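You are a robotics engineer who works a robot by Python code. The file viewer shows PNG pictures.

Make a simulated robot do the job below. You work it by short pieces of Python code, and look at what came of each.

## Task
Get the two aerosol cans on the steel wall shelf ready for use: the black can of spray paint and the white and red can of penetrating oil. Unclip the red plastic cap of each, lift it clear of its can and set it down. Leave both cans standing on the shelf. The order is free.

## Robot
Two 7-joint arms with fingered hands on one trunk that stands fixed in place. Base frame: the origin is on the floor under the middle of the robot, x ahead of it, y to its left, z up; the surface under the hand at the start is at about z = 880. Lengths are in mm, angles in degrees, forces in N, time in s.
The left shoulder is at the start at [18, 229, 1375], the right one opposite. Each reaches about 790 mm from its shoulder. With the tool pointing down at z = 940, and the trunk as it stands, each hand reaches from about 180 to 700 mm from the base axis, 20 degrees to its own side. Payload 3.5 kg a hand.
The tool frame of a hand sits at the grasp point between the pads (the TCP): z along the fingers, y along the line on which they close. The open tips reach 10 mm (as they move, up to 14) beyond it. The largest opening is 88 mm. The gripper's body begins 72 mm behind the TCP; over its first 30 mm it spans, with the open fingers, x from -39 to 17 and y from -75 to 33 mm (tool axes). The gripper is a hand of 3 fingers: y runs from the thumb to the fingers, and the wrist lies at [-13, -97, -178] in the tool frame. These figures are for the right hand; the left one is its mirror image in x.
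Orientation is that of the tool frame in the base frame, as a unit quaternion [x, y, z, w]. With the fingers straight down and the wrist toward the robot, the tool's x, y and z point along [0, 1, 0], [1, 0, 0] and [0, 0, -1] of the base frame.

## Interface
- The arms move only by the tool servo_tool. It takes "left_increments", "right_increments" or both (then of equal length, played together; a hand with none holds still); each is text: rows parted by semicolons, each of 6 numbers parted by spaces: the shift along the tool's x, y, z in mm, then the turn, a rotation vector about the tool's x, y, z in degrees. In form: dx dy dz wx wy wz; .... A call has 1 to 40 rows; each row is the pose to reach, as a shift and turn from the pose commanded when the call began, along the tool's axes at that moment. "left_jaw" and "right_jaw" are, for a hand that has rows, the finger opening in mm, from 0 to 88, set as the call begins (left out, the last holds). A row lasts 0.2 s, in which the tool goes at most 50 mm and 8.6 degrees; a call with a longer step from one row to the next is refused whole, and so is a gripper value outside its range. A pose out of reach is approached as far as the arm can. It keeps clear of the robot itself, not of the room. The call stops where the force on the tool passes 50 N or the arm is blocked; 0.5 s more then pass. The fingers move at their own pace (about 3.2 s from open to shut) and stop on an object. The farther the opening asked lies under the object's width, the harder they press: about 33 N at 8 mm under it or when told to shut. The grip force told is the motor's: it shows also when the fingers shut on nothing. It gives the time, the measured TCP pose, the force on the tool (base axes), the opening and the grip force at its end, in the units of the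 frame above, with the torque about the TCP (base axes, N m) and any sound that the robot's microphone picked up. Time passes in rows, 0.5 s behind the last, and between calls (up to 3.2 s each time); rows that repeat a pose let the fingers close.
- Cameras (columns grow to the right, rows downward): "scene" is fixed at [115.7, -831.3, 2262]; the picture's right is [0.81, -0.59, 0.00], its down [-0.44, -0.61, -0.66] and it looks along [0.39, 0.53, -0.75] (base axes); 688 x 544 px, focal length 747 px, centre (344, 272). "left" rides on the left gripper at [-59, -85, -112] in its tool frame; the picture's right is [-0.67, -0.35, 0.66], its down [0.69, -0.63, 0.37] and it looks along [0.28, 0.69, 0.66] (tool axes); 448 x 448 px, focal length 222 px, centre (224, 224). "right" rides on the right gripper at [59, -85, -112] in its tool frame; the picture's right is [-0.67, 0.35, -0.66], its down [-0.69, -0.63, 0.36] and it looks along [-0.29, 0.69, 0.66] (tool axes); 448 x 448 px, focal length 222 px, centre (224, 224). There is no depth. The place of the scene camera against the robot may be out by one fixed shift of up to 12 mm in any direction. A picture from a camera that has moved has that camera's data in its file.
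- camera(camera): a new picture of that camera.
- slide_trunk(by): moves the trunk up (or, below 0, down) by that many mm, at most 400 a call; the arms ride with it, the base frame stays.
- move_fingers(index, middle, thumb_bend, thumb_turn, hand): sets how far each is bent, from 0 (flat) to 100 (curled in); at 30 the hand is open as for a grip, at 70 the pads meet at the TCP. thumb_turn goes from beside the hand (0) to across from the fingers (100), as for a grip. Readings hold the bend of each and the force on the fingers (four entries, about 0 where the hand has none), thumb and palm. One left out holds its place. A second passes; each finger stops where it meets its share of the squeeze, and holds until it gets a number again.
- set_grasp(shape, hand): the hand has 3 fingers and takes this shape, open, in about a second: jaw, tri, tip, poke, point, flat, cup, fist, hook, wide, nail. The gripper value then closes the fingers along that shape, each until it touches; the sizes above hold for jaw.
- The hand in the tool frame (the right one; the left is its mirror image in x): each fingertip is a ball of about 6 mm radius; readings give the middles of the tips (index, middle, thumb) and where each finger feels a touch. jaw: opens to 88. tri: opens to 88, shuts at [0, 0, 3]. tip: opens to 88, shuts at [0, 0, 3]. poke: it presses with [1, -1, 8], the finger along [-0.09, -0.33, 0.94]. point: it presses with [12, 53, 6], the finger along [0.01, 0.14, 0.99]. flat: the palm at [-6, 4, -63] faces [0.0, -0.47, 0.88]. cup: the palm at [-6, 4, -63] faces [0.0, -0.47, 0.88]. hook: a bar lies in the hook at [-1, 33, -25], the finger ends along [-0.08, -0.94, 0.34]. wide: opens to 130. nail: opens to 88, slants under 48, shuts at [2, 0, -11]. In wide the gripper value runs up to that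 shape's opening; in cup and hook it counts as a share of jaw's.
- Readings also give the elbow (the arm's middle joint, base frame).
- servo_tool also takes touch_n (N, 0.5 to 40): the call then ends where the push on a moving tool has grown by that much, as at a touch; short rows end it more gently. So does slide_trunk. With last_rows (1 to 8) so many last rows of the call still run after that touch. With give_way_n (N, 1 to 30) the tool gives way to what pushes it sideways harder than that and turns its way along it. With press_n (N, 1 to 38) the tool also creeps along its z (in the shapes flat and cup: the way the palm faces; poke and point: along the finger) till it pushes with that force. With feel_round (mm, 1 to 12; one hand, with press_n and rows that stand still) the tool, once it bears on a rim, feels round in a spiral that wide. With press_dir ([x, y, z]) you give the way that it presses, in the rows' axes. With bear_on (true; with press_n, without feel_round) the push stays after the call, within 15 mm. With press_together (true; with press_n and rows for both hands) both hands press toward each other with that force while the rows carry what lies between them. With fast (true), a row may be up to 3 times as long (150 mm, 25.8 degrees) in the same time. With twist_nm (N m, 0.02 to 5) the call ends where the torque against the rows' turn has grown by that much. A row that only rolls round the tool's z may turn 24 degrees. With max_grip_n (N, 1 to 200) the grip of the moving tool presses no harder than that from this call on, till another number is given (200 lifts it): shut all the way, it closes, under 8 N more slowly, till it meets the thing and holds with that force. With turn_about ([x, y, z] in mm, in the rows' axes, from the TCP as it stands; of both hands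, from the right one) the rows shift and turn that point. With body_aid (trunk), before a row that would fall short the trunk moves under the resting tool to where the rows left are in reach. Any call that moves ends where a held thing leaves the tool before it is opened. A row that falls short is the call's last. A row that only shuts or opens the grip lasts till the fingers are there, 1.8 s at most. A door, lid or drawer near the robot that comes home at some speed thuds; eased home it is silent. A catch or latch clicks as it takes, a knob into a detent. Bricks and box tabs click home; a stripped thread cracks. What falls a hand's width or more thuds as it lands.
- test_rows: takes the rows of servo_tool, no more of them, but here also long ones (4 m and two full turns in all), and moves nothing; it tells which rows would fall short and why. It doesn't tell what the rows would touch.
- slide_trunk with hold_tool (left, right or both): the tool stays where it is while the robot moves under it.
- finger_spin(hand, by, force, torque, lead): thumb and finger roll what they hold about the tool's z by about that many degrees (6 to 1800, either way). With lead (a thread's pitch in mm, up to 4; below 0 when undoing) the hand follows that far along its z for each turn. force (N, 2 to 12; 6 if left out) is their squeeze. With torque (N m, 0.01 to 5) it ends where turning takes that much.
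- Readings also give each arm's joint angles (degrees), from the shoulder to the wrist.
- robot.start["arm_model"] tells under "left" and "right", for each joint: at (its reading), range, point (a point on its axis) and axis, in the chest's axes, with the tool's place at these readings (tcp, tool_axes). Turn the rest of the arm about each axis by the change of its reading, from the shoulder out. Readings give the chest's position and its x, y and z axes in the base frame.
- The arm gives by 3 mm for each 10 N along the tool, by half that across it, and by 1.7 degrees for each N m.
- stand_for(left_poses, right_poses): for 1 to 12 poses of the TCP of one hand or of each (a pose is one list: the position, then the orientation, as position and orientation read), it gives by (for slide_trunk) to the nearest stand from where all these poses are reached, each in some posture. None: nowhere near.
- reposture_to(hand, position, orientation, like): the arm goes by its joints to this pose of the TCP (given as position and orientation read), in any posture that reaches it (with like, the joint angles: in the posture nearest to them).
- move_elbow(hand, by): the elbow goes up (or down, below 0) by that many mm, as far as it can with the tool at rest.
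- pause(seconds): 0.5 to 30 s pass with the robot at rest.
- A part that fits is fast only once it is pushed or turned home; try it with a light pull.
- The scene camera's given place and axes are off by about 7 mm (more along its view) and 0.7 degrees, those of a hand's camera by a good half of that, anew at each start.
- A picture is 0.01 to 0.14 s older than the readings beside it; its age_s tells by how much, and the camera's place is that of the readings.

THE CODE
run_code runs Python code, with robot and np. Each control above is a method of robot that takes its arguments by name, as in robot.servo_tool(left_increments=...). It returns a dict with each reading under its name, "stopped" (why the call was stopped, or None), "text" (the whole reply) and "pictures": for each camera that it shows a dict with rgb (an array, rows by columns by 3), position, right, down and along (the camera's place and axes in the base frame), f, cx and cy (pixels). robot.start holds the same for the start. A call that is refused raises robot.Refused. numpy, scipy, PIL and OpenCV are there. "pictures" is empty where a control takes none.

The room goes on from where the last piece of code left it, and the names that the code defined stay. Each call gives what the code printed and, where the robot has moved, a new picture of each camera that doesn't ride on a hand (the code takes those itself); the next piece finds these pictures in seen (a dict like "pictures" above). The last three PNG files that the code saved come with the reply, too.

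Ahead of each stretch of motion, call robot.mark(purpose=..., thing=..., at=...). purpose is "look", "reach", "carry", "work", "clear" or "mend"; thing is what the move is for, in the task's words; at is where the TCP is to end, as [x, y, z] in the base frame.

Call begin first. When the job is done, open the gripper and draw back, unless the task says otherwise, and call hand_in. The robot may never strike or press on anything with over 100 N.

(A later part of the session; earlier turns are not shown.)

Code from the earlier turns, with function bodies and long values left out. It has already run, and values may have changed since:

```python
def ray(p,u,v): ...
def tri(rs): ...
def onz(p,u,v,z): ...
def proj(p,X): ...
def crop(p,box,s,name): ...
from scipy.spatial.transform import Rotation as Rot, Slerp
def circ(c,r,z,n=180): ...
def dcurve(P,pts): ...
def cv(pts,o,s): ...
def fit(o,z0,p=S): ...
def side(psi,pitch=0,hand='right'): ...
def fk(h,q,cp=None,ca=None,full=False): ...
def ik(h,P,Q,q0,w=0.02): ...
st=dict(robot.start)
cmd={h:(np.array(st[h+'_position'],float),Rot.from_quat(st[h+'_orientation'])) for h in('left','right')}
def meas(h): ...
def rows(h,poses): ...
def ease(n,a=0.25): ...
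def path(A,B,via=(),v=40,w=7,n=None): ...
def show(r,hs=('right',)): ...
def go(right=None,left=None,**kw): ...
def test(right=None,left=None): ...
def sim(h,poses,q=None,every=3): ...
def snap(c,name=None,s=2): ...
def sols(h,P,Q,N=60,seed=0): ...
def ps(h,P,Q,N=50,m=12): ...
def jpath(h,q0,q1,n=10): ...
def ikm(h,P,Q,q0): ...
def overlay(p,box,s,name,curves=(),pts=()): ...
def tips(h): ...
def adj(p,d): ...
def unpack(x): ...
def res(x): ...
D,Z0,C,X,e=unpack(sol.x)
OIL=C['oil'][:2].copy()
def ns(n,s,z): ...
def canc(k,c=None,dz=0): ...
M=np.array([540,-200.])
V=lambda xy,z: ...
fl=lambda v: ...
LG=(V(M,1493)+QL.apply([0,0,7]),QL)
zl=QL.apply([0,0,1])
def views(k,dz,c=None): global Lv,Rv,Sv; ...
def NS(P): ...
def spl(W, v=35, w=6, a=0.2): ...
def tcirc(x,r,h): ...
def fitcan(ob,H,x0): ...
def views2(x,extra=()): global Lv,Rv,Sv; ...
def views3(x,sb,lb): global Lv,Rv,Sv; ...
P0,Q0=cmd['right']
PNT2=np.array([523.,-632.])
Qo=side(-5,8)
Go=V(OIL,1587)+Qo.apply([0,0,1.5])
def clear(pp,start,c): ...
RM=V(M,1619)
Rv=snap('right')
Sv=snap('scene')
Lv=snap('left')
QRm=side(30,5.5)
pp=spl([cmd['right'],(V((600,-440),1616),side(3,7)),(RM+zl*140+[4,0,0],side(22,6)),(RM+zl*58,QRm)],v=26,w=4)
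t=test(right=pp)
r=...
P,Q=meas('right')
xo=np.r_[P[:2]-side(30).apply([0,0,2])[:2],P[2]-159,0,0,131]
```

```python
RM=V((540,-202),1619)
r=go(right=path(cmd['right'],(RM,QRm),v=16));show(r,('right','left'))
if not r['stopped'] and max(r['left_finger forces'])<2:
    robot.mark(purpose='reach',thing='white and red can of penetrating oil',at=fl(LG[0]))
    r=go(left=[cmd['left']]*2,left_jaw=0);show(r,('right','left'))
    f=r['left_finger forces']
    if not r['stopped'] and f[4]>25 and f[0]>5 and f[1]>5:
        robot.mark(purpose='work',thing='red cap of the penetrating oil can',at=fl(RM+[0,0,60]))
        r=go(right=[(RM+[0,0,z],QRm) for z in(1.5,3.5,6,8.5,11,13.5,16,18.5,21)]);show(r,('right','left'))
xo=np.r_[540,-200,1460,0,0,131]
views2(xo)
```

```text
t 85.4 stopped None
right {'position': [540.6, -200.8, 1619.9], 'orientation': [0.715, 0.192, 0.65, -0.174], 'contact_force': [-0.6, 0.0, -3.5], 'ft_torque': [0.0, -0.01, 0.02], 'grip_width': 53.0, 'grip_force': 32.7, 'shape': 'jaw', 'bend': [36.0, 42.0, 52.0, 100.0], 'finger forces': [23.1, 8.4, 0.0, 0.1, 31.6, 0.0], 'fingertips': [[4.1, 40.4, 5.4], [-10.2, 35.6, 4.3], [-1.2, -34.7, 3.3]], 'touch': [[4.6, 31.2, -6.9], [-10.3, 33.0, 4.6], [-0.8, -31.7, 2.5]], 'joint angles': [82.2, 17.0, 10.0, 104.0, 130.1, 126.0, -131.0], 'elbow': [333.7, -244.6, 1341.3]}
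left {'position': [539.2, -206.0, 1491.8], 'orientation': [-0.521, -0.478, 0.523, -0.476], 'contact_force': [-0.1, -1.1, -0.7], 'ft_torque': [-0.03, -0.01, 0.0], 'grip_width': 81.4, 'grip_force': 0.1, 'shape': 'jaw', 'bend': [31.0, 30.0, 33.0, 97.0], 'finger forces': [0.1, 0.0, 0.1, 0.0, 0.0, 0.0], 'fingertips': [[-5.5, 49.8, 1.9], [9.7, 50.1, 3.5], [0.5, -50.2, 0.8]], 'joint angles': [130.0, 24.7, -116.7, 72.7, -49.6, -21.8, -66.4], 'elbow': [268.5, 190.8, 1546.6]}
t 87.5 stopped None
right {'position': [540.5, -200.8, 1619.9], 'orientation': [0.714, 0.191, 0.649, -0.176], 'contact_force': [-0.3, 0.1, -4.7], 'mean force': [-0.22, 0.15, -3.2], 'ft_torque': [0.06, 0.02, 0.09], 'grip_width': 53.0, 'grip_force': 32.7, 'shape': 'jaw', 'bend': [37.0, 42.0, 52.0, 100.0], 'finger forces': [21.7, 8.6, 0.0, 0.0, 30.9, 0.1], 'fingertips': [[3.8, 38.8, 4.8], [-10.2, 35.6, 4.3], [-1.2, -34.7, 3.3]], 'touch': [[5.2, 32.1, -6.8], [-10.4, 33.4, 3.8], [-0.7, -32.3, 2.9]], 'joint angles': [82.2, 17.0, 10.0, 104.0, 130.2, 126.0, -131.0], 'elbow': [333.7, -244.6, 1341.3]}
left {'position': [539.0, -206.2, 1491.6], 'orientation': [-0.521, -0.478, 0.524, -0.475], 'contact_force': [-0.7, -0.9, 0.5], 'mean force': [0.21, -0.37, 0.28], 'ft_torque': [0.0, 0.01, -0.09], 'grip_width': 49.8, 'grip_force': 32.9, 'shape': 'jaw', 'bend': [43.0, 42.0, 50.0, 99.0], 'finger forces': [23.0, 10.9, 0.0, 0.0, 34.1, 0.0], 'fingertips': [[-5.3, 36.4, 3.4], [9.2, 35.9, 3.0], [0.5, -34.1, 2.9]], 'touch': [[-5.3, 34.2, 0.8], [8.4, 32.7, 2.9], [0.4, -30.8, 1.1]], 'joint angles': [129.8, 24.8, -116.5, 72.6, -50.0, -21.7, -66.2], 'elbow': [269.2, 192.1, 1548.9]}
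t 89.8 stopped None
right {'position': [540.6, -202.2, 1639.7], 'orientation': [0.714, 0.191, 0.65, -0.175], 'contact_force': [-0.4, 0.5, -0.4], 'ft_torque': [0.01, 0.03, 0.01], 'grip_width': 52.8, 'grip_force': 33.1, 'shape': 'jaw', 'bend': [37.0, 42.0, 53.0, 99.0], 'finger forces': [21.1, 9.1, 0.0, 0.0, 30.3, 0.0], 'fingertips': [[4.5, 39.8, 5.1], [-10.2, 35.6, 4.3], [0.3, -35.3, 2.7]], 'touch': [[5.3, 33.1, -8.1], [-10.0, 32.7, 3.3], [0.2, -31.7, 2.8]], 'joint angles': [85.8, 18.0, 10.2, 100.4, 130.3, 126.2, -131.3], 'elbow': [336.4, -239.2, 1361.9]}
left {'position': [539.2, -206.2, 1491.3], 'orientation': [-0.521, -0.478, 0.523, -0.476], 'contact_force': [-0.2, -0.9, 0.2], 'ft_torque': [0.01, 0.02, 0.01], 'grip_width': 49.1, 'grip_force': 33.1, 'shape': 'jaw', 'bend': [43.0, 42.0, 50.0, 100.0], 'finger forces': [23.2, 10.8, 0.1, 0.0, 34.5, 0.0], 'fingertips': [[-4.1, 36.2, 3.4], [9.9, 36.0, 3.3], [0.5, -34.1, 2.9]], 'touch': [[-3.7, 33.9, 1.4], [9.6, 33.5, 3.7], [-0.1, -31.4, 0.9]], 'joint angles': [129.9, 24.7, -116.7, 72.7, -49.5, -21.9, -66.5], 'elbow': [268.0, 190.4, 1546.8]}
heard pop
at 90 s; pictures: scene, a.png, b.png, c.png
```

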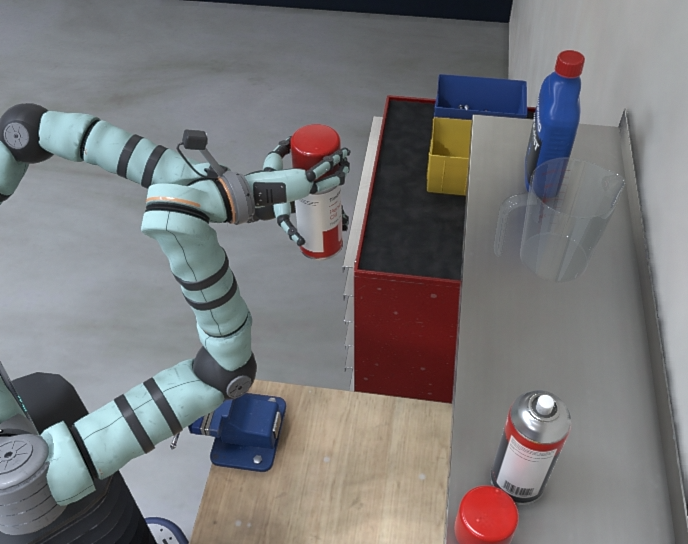

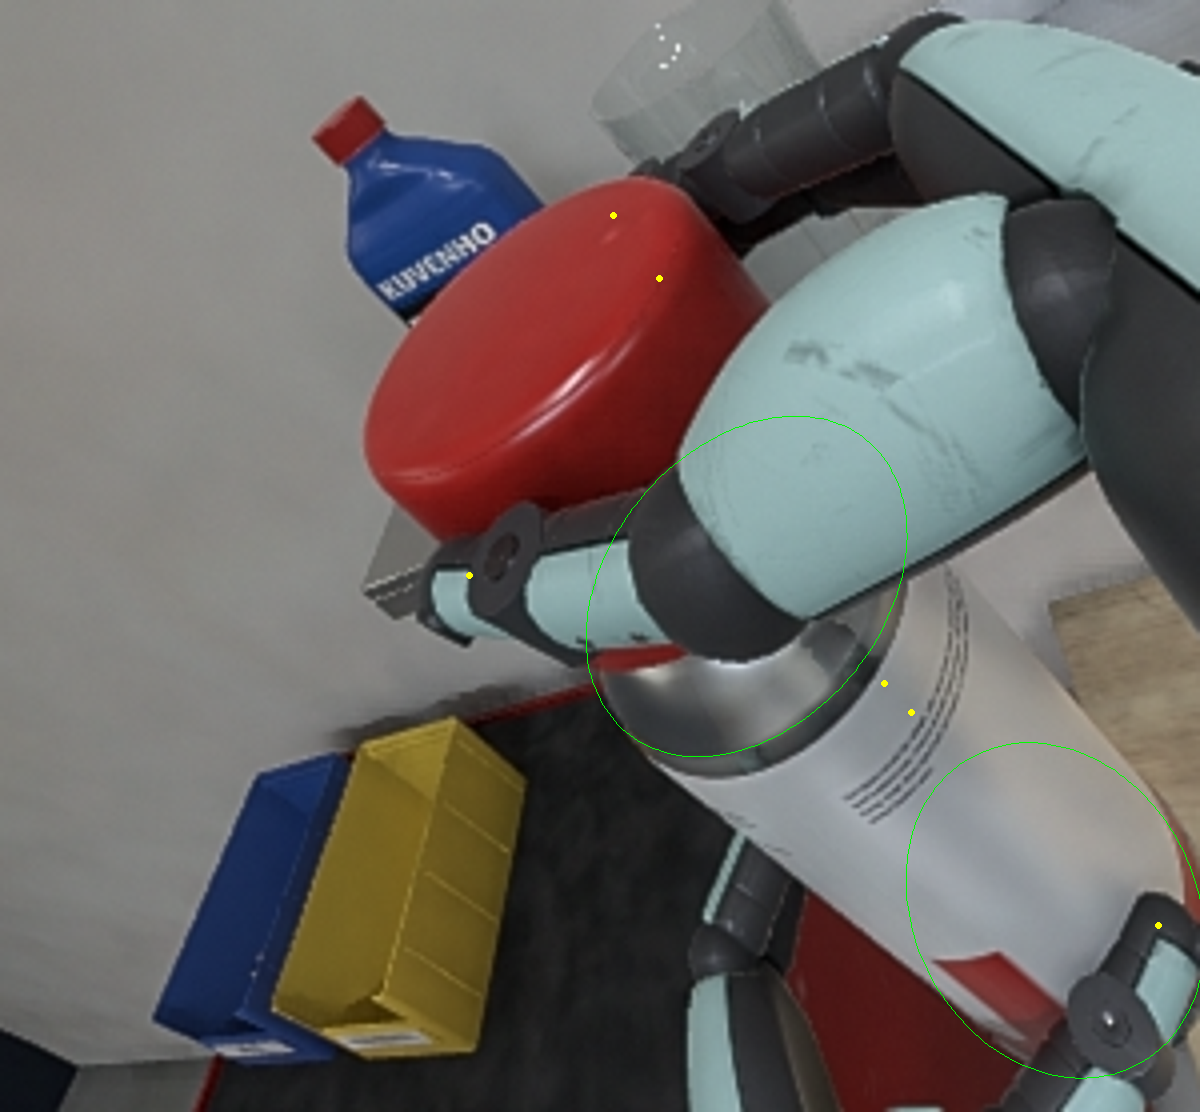

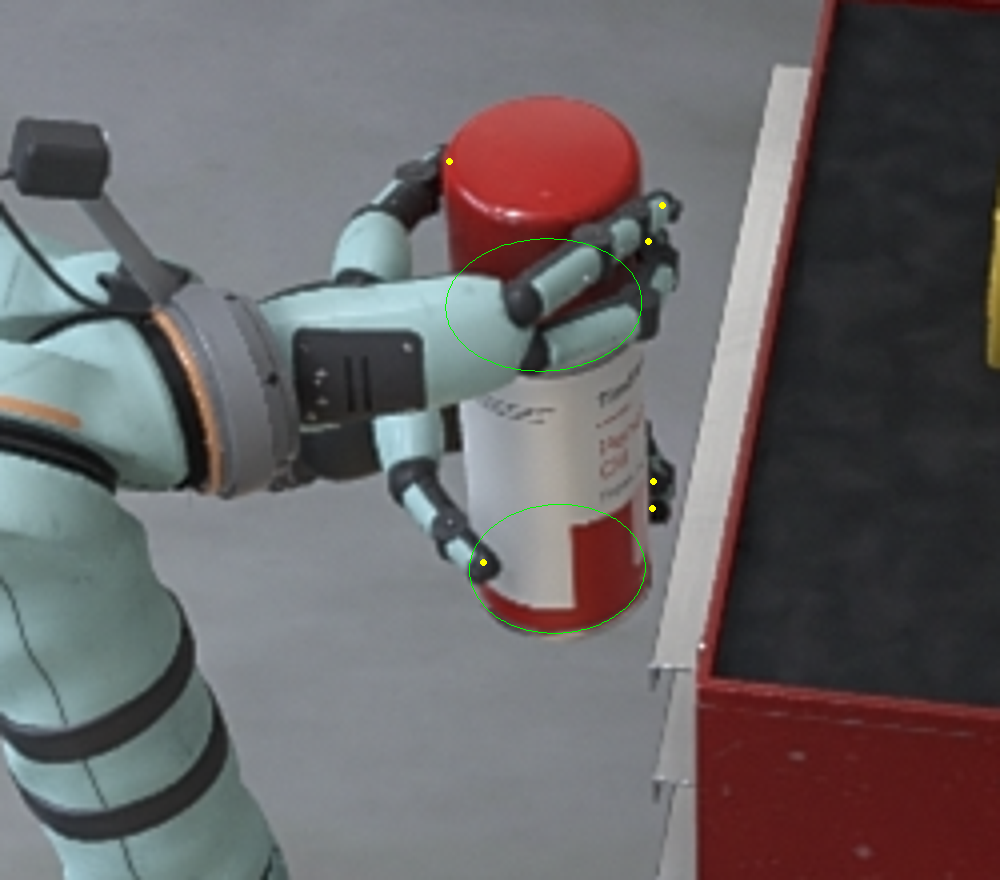

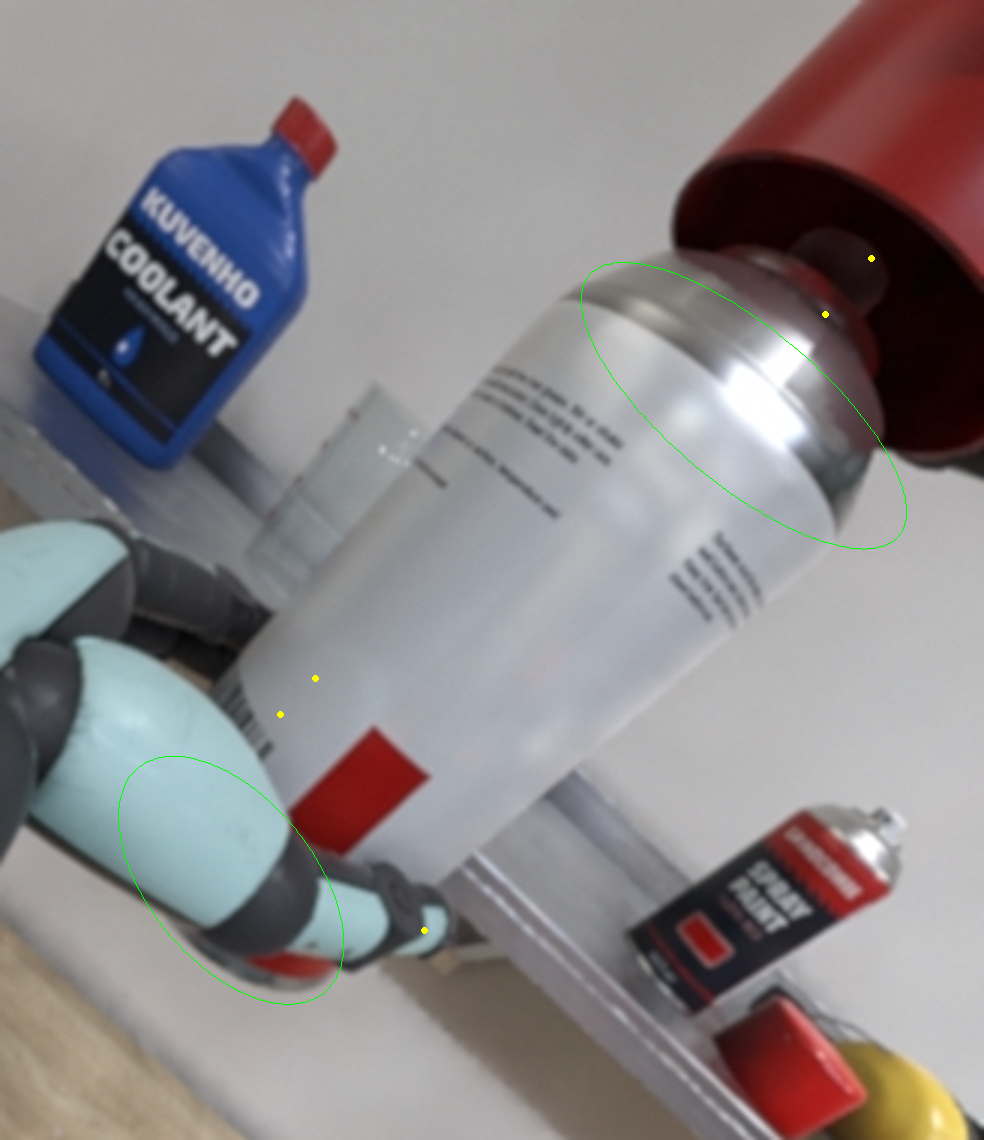

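```python
Qc2=side(-20,6.5);C2=ns(784,42,1457)
pp=spl([cmd['right'],(RM+[0,0,56],QRm),(V((540,-265),1678),side(22,6)),(V((555,-420),1575),side(-5,6.5)),(ns(768,54,1490),Qc2),(C2+[0,0,8],Qc2)],v=38)
t=test(right=pp);a=clear(pp,cmd['right'],PNT2);print(len(pp),t,a)
if t.startswith('every') and a>20:
    robot.mark(purpose='carry',thing='red cap of the penetrating oil can',at=fl(C2))
    r=go(right=pp);show(r)
    if not r['stopped']:
        r=go(right=[(C2+[0,0,z],Qc2) for z in(5,2.5,.5,-1,-2.5,-4,-5.5,-7)],touch_n=2.5);show(r,('right','left'))
Rv=snap('right');Sv=snap('scene');Lv=snap('left')
P,Q=meas('right');cs=[circ(P,33,1430),circ(P,31,1473)]
overlay(adj(Rv,D['R']),(100,100,448,448),3,'a.png',cs)
overlay(adj(Sv,D['S']),(260,135,370,270),8,'b.png')
overlay(adj(Lv,D['L']),(120,40,448,380),4,'c.png',cs)
```

```text
14 every row is in reach
right fingertips at the last pose, as now bent (base frame): [[576.0, -564.0, 1468.0], [575.0, -559.0, 1455.0], [600.0, -493.0, 1465.0]] 30.74479368513707
t 93.1 stopped None
right {'position': [583.8, -524.8, 1464.3], 'orientation': [0.734, -0.131, 0.656, 0.114], 'contact_force': [0.3, -0.5, 0.4], 'ft_torque': [-0.01, 0.0, 0.01], 'grip_width': 52.2, 'grip_force': 32.7, 'shape': 'jaw', 'bend': [36.0, 42.0, 53.0, 100.0], 'finger forces': [21.7, 9.3, 0.1, 0.0, 31.2, 0.0], 'fingertips': [[4.9, 40.0, 5.4], [-9.2, 36.8, 4.0], [-2.0, -35.7, 3.1]], 'touch': [[6.2, 33.1, -7.1], [-9.2, 34.4, 3.6], [-2.1, -31.1, 3.2]], 'joint angles': [56.7, 30.7, 16.8, 89.8, 116.2, 93.9, -98.3], 'elbow': [284.0, -354.1, 1236.7]}
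t 94.7 stopped stopped in row 6 (right hand): the force on the tool changed by as much as was asked; the commanded pose now lies on the row's line, as far along as the tool got
right {'position': [584.4, -524.9, 1457.0], 'orientation': [0.734, -0.131, 0.656, 0.114], 'contact_force': [0.2, -0.6, 0.9], 'ft_torque': [0.0, -0.01, 0.01], 'grip_width': 53.0, 'grip_force': 33.3, 'shape': 'jaw', 'bend': [36.0, 42.0, 53.0, 99.0], 'finger forces': [21.8, 9.0, 0.1, 0.0, 30.9, 0.1], 'fingertips': [[4.9, 40.0, 5.4], [-9.2, 36.8, 4.0], [1.0, -35.1, 3.5]], 'touch': [[5.5, 32.6, -7.2], [-9.3, 33.6, 3.7], [1.2, -31.8, 2.3]], 'joint angles': [55.6, 30.4, 16.9, 90.4, 116.2, 93.5, -97.8], 'elbow': [283.9, -354.2, 1232.1]}
left {'position': [539.2, -208.3, 1492.7], 'orientation': [-0.52, -0.479, 0.523, -0.476], 'contact_force': [0.3, -0.4, -0.4], 'ft_torque': [-0.02, 0.02, 0.0], 'grip_width': 48.5, 'grip_force': 33.1, 'shape': 'jaw', 'bend': [43.0, 42.0, 54.0, 100.0], 'finger forces': [22.3, 10.9, 0.1, 0.0, 33.9, 0.1], 'fingertips': [[-4.6, 34.5, 3.5], [9.9, 36.0, 3.3], [1.6, -33.1, 2.5]], 'touch': [[-4.9, 33.2, 0.7], [9.5, 32.9, 2.7], [2.6, -31.6, 1.2]], 'joint angles': [129.9, 24.8, -116.7, 72.8, -49.5, -21.9, -66.5], 'elbow': [269.5, 191.5, 1548.0]}
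at 95 s; pictures: scene, a.png, b.png, c.png
```

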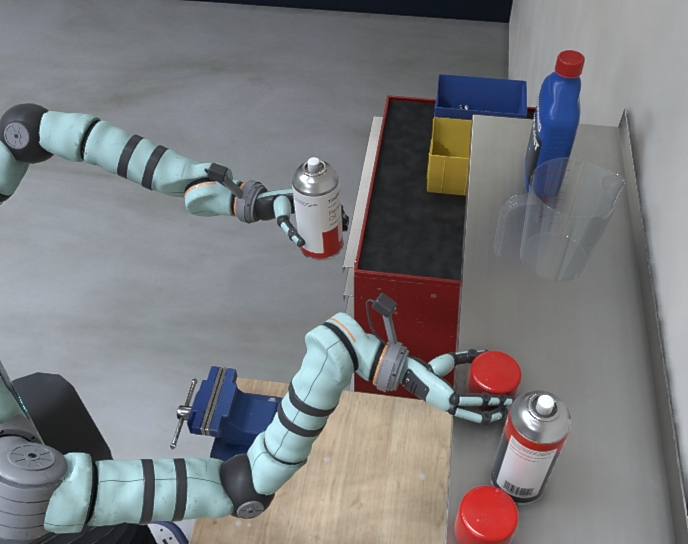

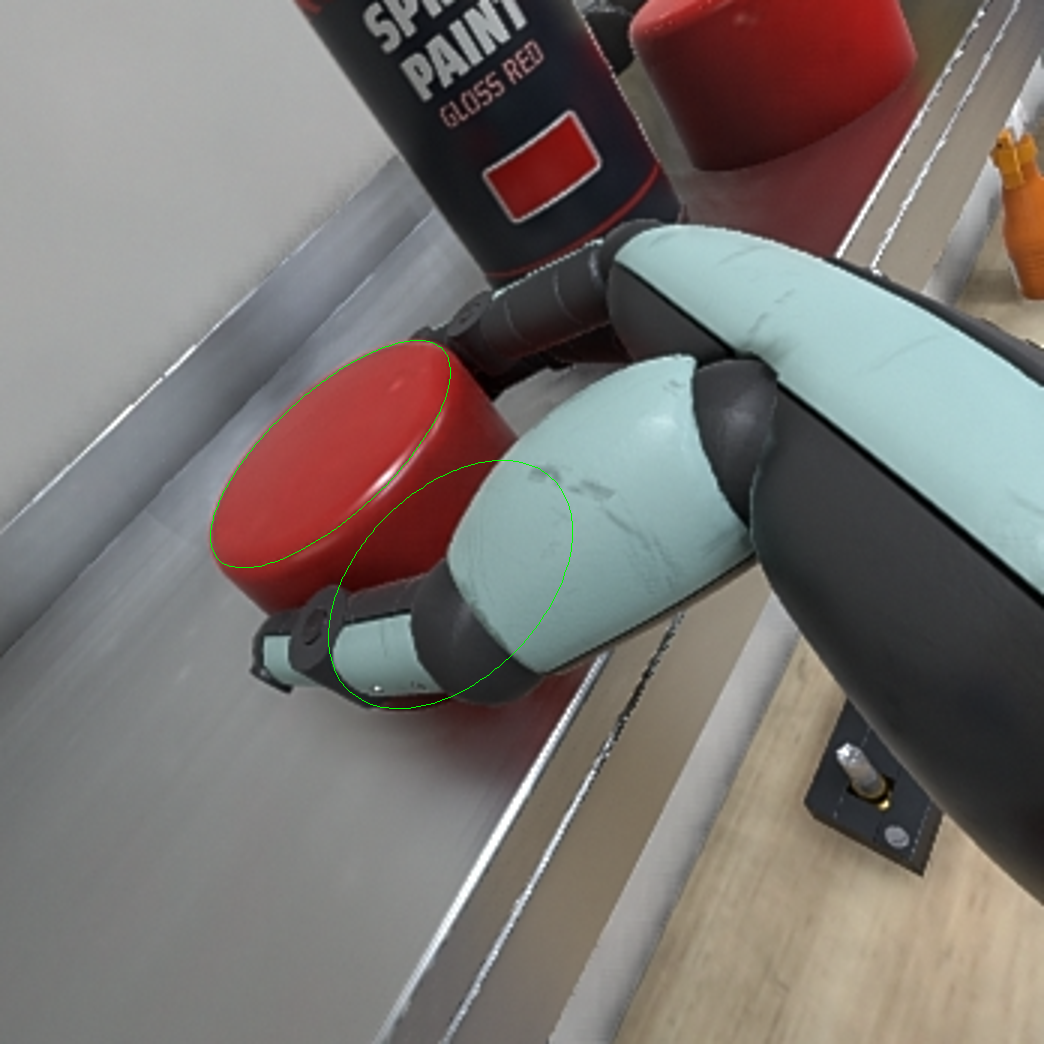

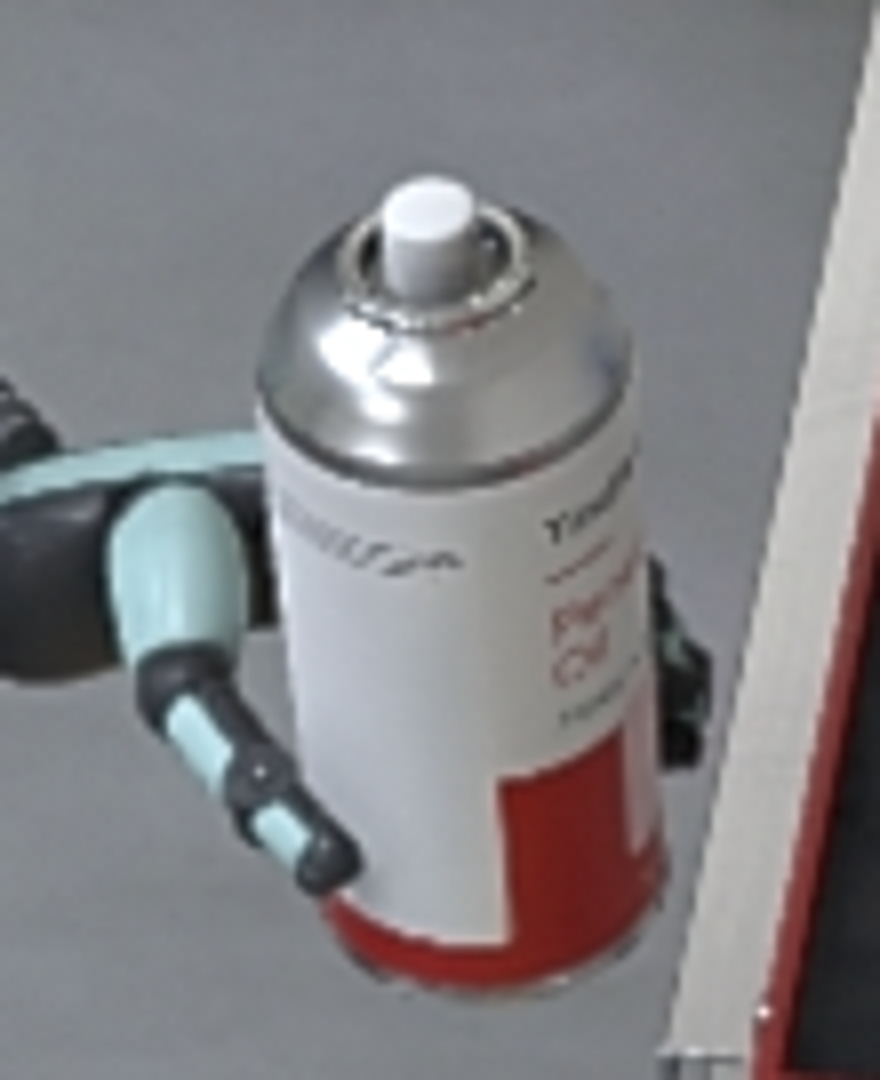

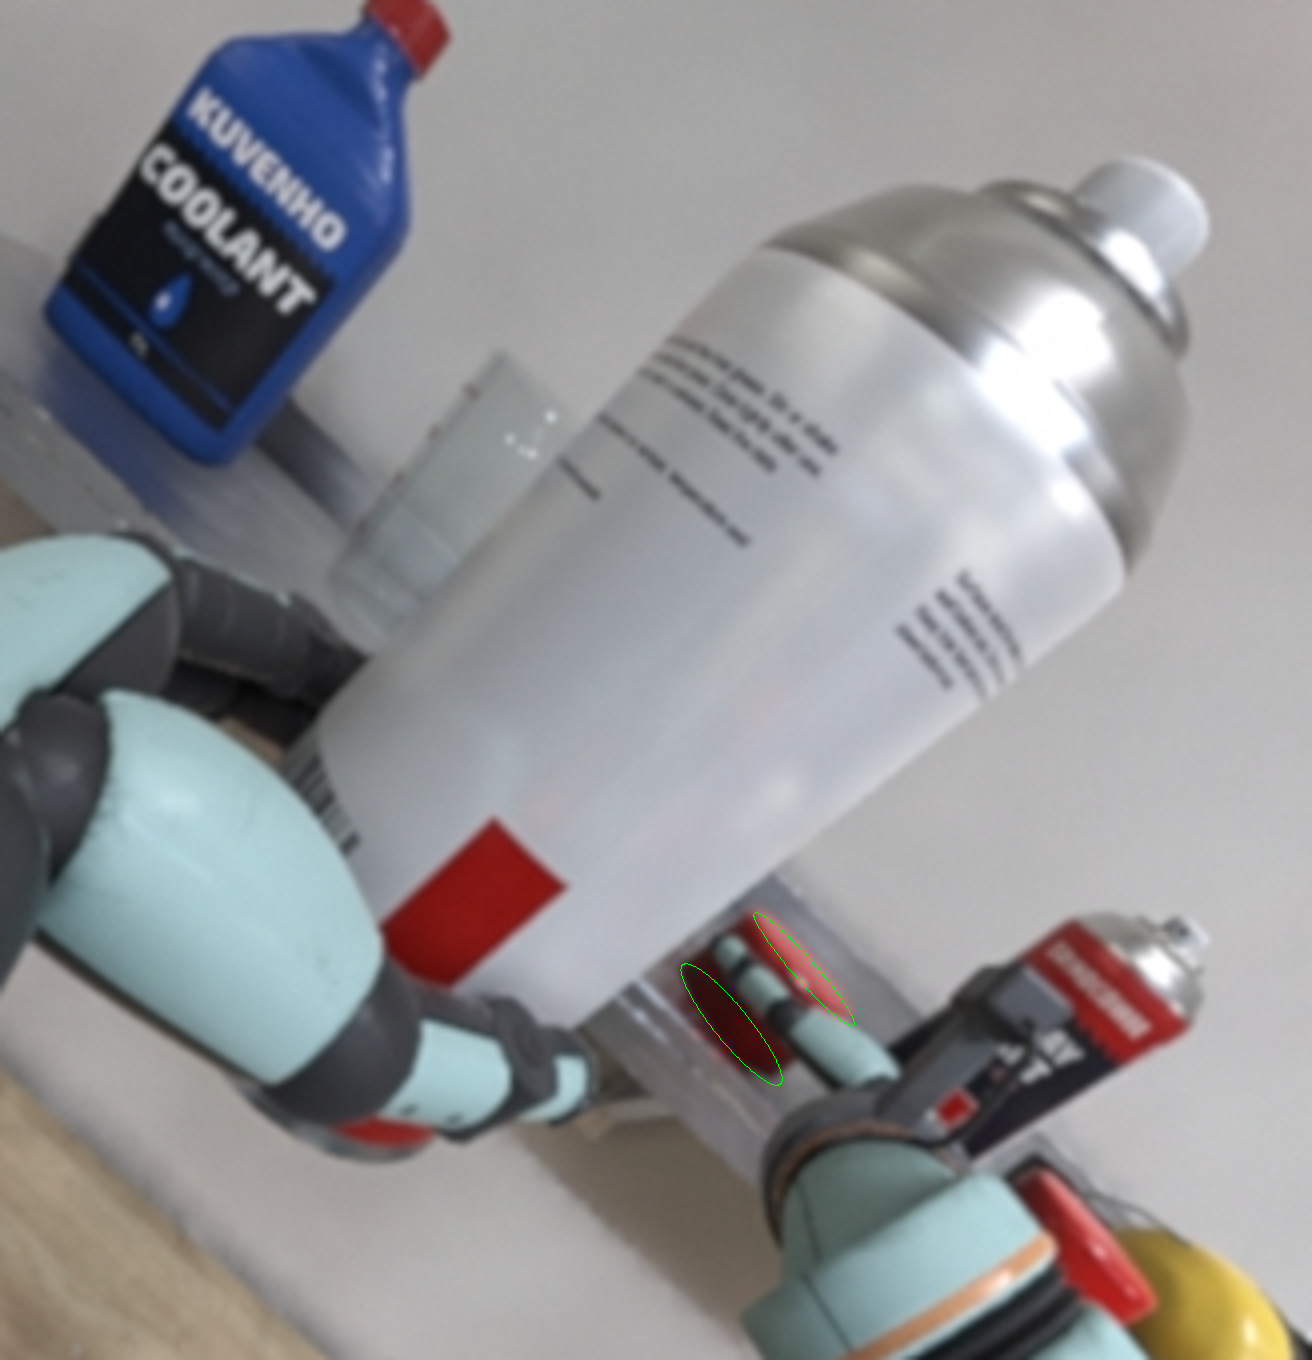

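```python
xc=fitcan([(adj(Sv,D['S']),cv([(259,395),(295,448),(365,484),(440,491),(520,475),(590,437),(632,375)],(260,135),8),cv([(330,925),(365,972),(420,998),(490,1004),(570,987),(635,940),(667,880)],(260,135),8)),
 (adj(Lv,D['L']),cv([(765,246),(840,270),(920,320),(1000,392),(1090,495),(1125,570)],(120,40),4),cv([(245,1092),(300,1138),(370,1161),(420,1152)],(120,40),4))],127,np.array([542,-200,1458,0,0,127.]))
T=Rot.from_rotvec(np.radians([xc[3],xc[4],0]));Qg=T*side(30,6);Gc=xc[:3]+T.apply([0,0,105]);G2=Gc+Qg.apply([0,1.5,0])
P0=cmd['right'][0]
pp=spl([cmd['right'],(P0-Qc2.apply([0,0,45])+[0,0,12],Qc2),(V((515,-460),1520),side(-10,6)),(V((485,-330),1564),side(18,6)),(G2-Qg.apply([0,-14,72]),Qg),(G2-Qg.apply([0,0,45]),Qg),(G2,Qg)],v=36,w=7,a=.3)
t=test(right=pp);print(len(pp),t,G2)
W=[cmd['right']]+pp
for A,B in zip(W[:-1],W[1:]):print(B[0],round(clear([B],A,C2),1),round(clear([B],A,Gc),1),round(clear([B],A,PNT2),1))
if t.startswith('every') and clear(pp,cmd['right'],C2)>6 and clear(pp,cmd['right'],Gc)>6 and 1555<G2[2]<1568 and np.hypot(xc[3],xc[4])<5:
    robot.mark(purpose='clear',thing='red cap of the penetrating oil can',at=fl(P0-Qc2.apply([0,0,45])))
    r=go(right=[cmd['right']],right_jaw=88);show(r)
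    if r['right_grip_width']>78 and max(r['right_finger forces'])<1:
        robot.mark(purpose='reach',thing='white and red can of penetrating oil',at=fl(G2))
        r=go(right=pp);show(r,('right','left'))
views2(xc)
```

```text
[ 543.6 -203.8 1458.2   -2.1   -1.3  125.3] 1.8597819147440122
16 every row is in reach
right fingertips at the last pose, as now bent (base frame): [[567.0, -233.0, 1569.0], [564.0, -232.0, 1555.0], [528.0, -169.0, 1562.0]] [ 542.  -201.3 1563.2]
[ 576.2 -523.3 1459.1] 9.0 237.9 29.7
[ 561.7 -519.3 1463.8] 10.1 232.6 29.7
[ 543.2 -510.2 1473.4] 13.2 223.1 30.2
[ 528.7 -492.5 1492.5] 25.6 206.2 35.0
[ 518.2 -468.7 1514.3] 30.5 181.3 52.1
[ 508.  -440.4 1530.1] 34.6 153.7 75.4
[ 498.7 -411.5 1542.6] 46.3 127.9 103.6
[ 491.2 -382.3 1552.5] 64.3 104.8 132.8
[ 486.1 -350.9 1560.4] 86.1 82.9 161.6
[ 485.  -317.4 1565.7] 111.8 62.0 190.9
[ 485.5 -283.6 1569.4] 140.7 47.2 222.8
[ 486.8 -249.6 1571.2] 168.8 39.8 255.9
[ 501.9 -224.7 1568. ] 198.4 27.3 289.7
[ 519.7 -210.8 1565.5] 216.8 13.9 313.6
[ 533.8 -204.  1564. ] 225.9 11.0 327.4
[ 542.  -201.3 1563.2] 230.1 8.0 334.7
t 96.6 stopped None
right {'position': [584.0, -524.7, 1456.7], 'orientation': [0.734, -0.131, 0.656, 0.114], 'contact_force': [-0.4, 0.1, 0.9], 'mean force': [0.0, -0.14, 0.09], 'ft_torque': [-0.01, -0.01, -0.02], 'grip_width': 79.7, 'grip_force': 0.1, 'shape': 'jaw', 'bend': [31.0, 30.0, 36.0, 98.0], 'finger forces': [0.0, 0.0, 0.0, 0.0, 0.0, 0.1], 'fingertips': [[5.4, 48.6, 2.4], [-9.5, 48.8, 3.6], [0.1, -50.8, 1.1]], 'joint angles': [55.5, 30.4, 17.0, 90.5, 116.2, 93.6, -97.9], 'elbow': [283.4, -352.3, 1227.7]}
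t 100.4 stopped None
right {'position': [543.4, -201.9, 1563.7], 'orientation': [0.714, 0.207, 0.65, -0.158], 'contact_force': [0.0, 0.1, -0.4], 'ft_torque': [-0.01, 0.03, 0.0], 'grip_width': 79.7, 'grip_force': 0.1, 'shape': 'jaw', 'bend': [31.0, 30.0, 36.0, 98.0], 'finger forces': [0.1, 0.1, 0.0, 0.0, 0.1, 0.0], 'fingertips': [[5.4, 48.6, 2.4], [-8.6, 49.8, 3.6], [0.1, -50.8, 1.1]], 'joint angles': [72.3, 12.7, 10.0, 112.2, 130.7, 120.4, -131.1], 'elbow': [327.3, -237.4, 1282.6]}
left {'position': [539.2, -207.8, 1492.8], 'orientation': [-0.521, -0.478, 0.523, -0.476], 'contact_force': [0.2, -0.7, 0.3], 'ft_torque': [0.01, 0.02, -0.03], 'grip_width': 48.6, 'grip_force': 33.1, 'shape': 'jaw', 'bend': [43.0, 43.0, 55.0, 99.0], 'finger forces': [22.8, 10.6, 0.0, 0.1, 33.9, 0.0], 'fingertips': [[-3.9, 35.5, 3.4], [9.9, 36.0, 3.3], [-0.6, -34.4, 2.6]], 'touch': [[-5.0, 33.9, 0.4], [10.4, 32.8, 2.6], [0.3, -30.3, 1.3]], 'joint angles': [129.9, 24.7, -116.7, 72.7, -49.4, -21.9, -66.5], 'elbow': [269.5, 191.5, 1548.0]}
at 102 s; pictures: scene, a.png, b.png, c.png
```

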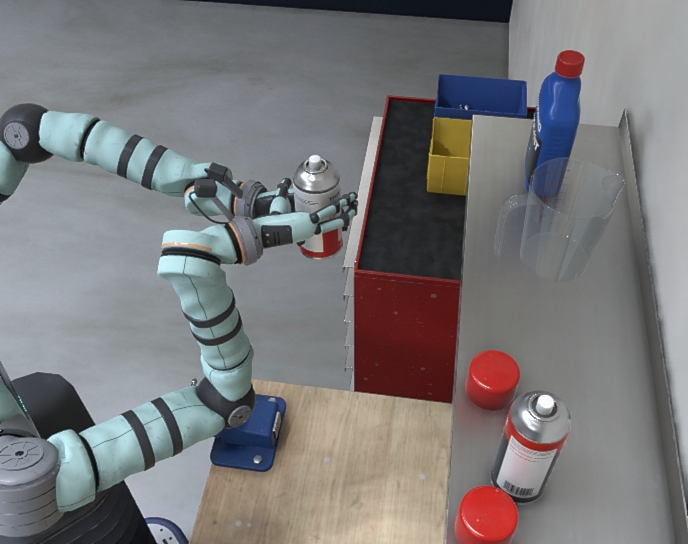

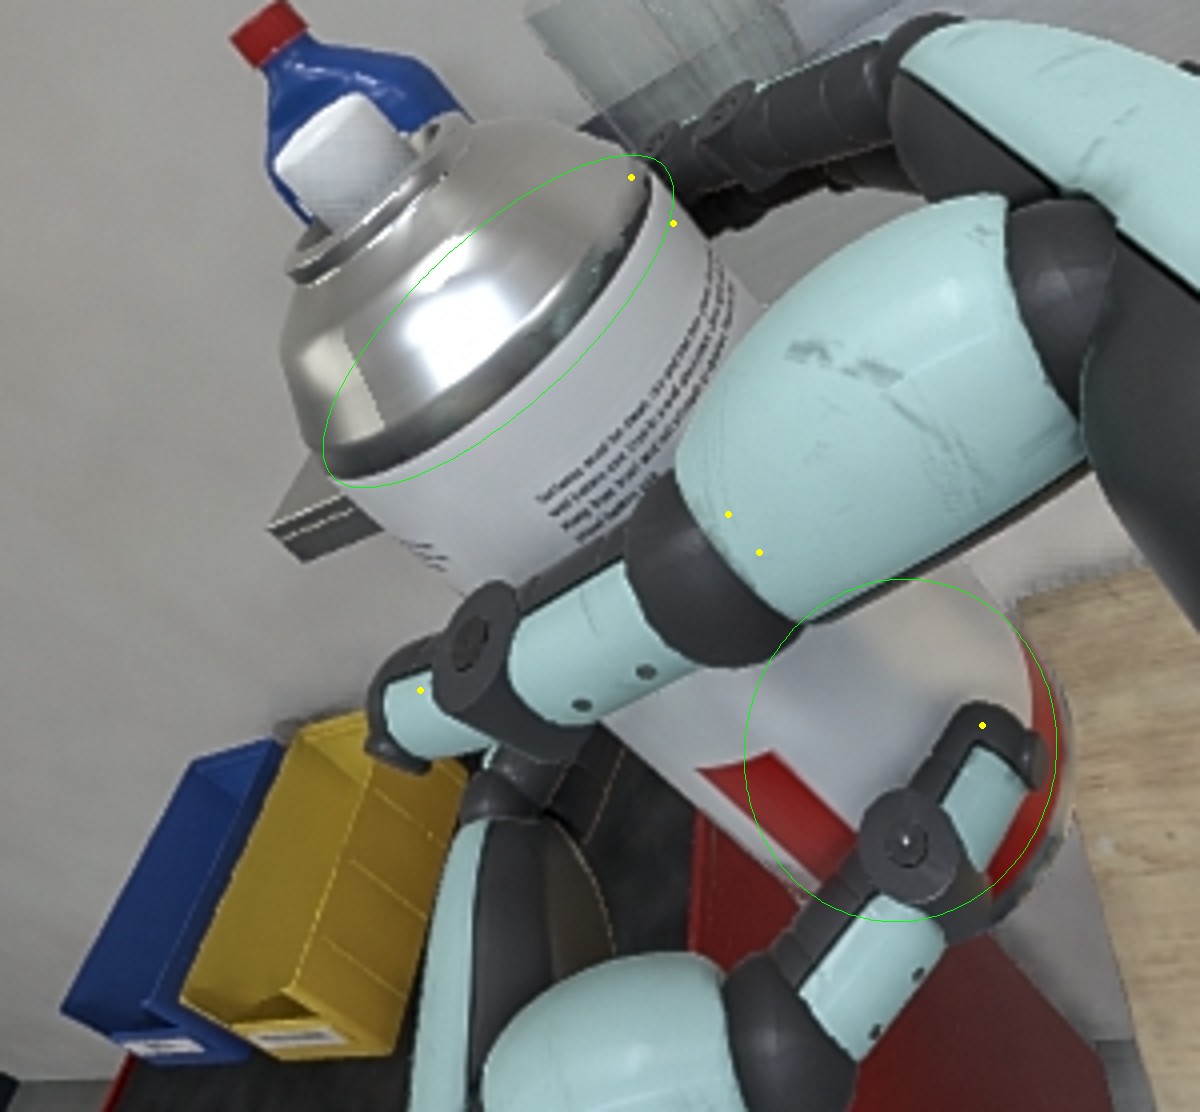

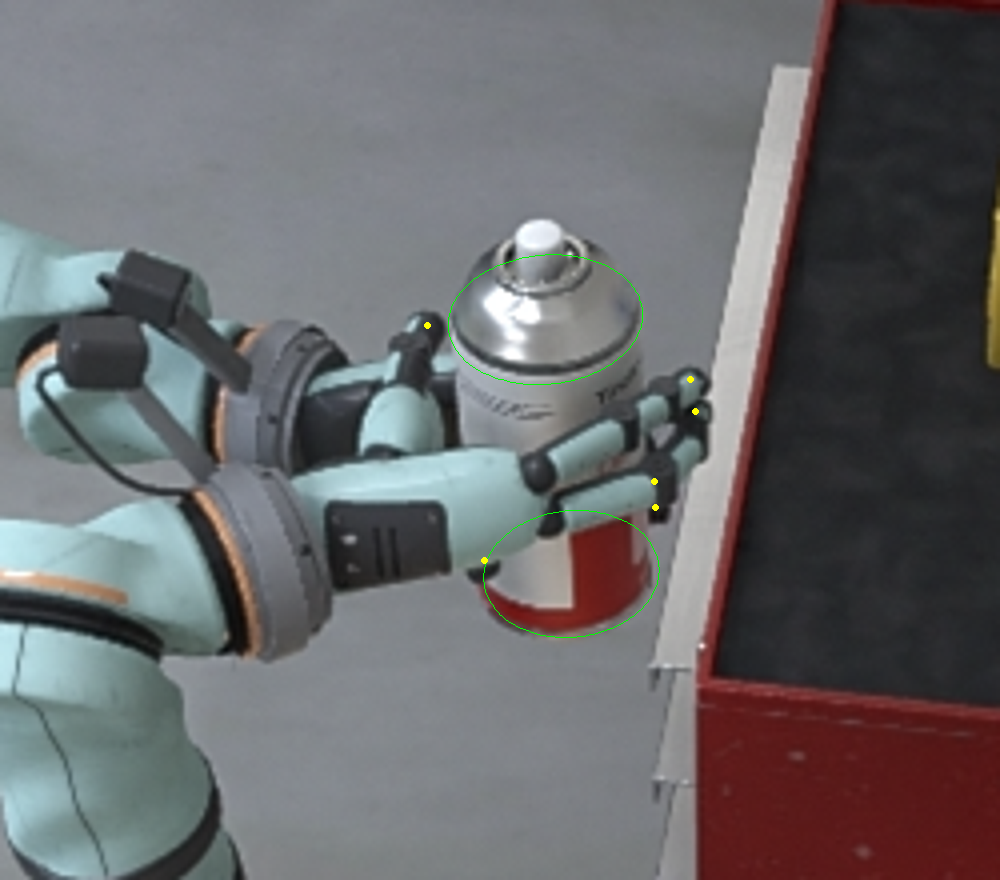

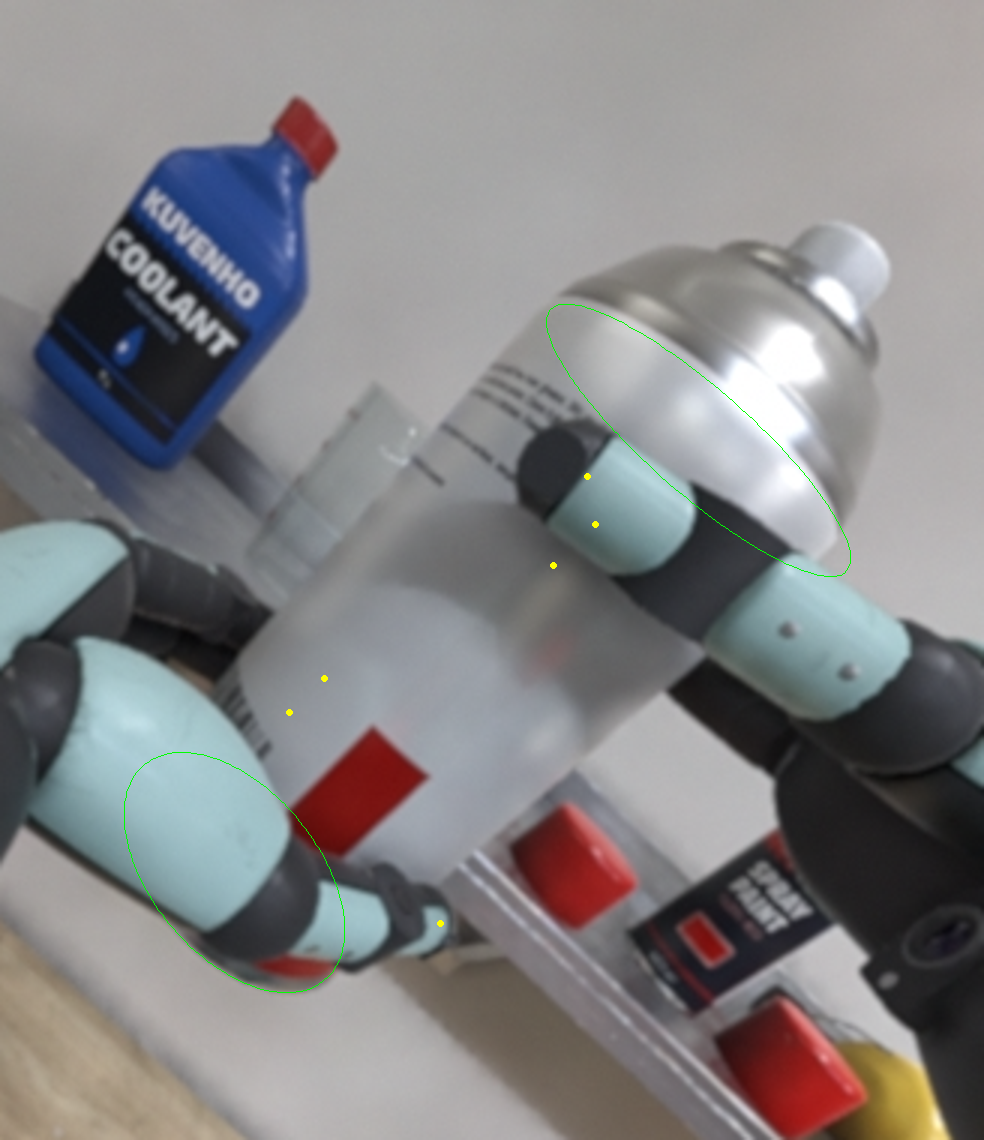

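```python
G3=G2+Qg.apply([0,-3,2.5])
r=go(right=[(G3,Qg)]*5,right_jaw=0);show(r,('right','left'))
f=r['right_finger forces']
Qs=side(-5,6);OS=ns(808,125,1534);PS=OS+side(-5).apply([0,0,3])
if not r['stopped'] and f[4]>25 and f[0]>5 and f[1]>4:
    robot.mark(purpose='clear',thing='white and red can of penetrating oil',at=fl(LG[0]))
    r=go(left=[cmd['left']],left_jaw=88);show(r,('right','left'))
    pp=spl([cmd['right'],(G3+zl*55+[0,0,1],side(29,6)),(V((580,-390),1562),side(10,6)),(PS+[0,0,11],Qs)],v=32,w=5)
    t=test(right=pp);print(len(pp),t,min(np.linalg.norm(P[:2]-C2[:2]) for P,Q in pp))
    if t.startswith('every') and r['left_grip_width']>78 and max(r['left_finger forces'])<1 and r['right_finger forces'][4]>20:
        robot.mark(purpose='carry',thing='white and red can of penetrating oil',at=fl(PS))
        r=go(right=pp);show(r)
xs=np.r_[OS[:2],1441,0,0,128]
views3(xs,(440,210,600,384),(230,170,370,310))
```

```text
t 105.0 stopped None
right {'position': [544.3, -198.4, 1562.5], 'orientation': [0.714, 0.207, 0.65, -0.158], 'contact_force': [0.6, 1.2, 0.7], 'mean force': [0.14, 0.21, 0.01], 'ft_torque': [0.02, -0.01, -0.06], 'grip_width': 56.8, 'grip_force': 32.4, 'shape': 'jaw', 'bend': [42.0, 42.0, 46.0, 99.0], 'finger forces': [14.9, 7.2, 0.0, 0.0, 22.3, 0.0], 'fingertips': [[4.4, 36.0, 2.6], [-8.9, 37.0, 1.9], [0.8, -33.6, 1.8]], 'touch': [[4.8, 33.7, 3.0], [-9.8, 33.5, 3.3], [-0.1, -31.1, 0.5]], 'joint angles': [72.2, 12.3, 9.6, 112.1, 130.3, 120.2, -130.6], 'elbow': [323.3, -234.9, 1281.3]}
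left {'position': [539.2, -207.9, 1492.7], 'orientation': [-0.521, -0.478, 0.523, -0.476], 'contact_force': [-0.7, -1.0, -0.3], 'mean force': [0.01, -0.23, -0.08], 'ft_torque': [-0.02, -0.01, 0.09], 'grip_width': 48.4, 'grip_force': 33.0, 'shape': 'jaw', 'bend': [43.0, 43.0, 55.0, 99.0], 'finger forces': [22.8, 10.3, 0.0, 0.0, 34.0, 0.1], 'fingertips': [[-3.9, 35.5, 3.4], [9.9, 36.0, 3.3], [-0.6, -34.4, 2.6]], 'touch': [[-4.2, 32.5, 0.9], [9.7, 33.5, 3.3], [0.4, -31.4, 0.5]], 'joint angles': [129.9, 24.6, -116.8, 72.6, -49.3, -21.9, -66.6], 'elbow': [267.2, 188.1, 1546.5]}
at 105 s; pictures: scene, a.png, b.png, c.png
```

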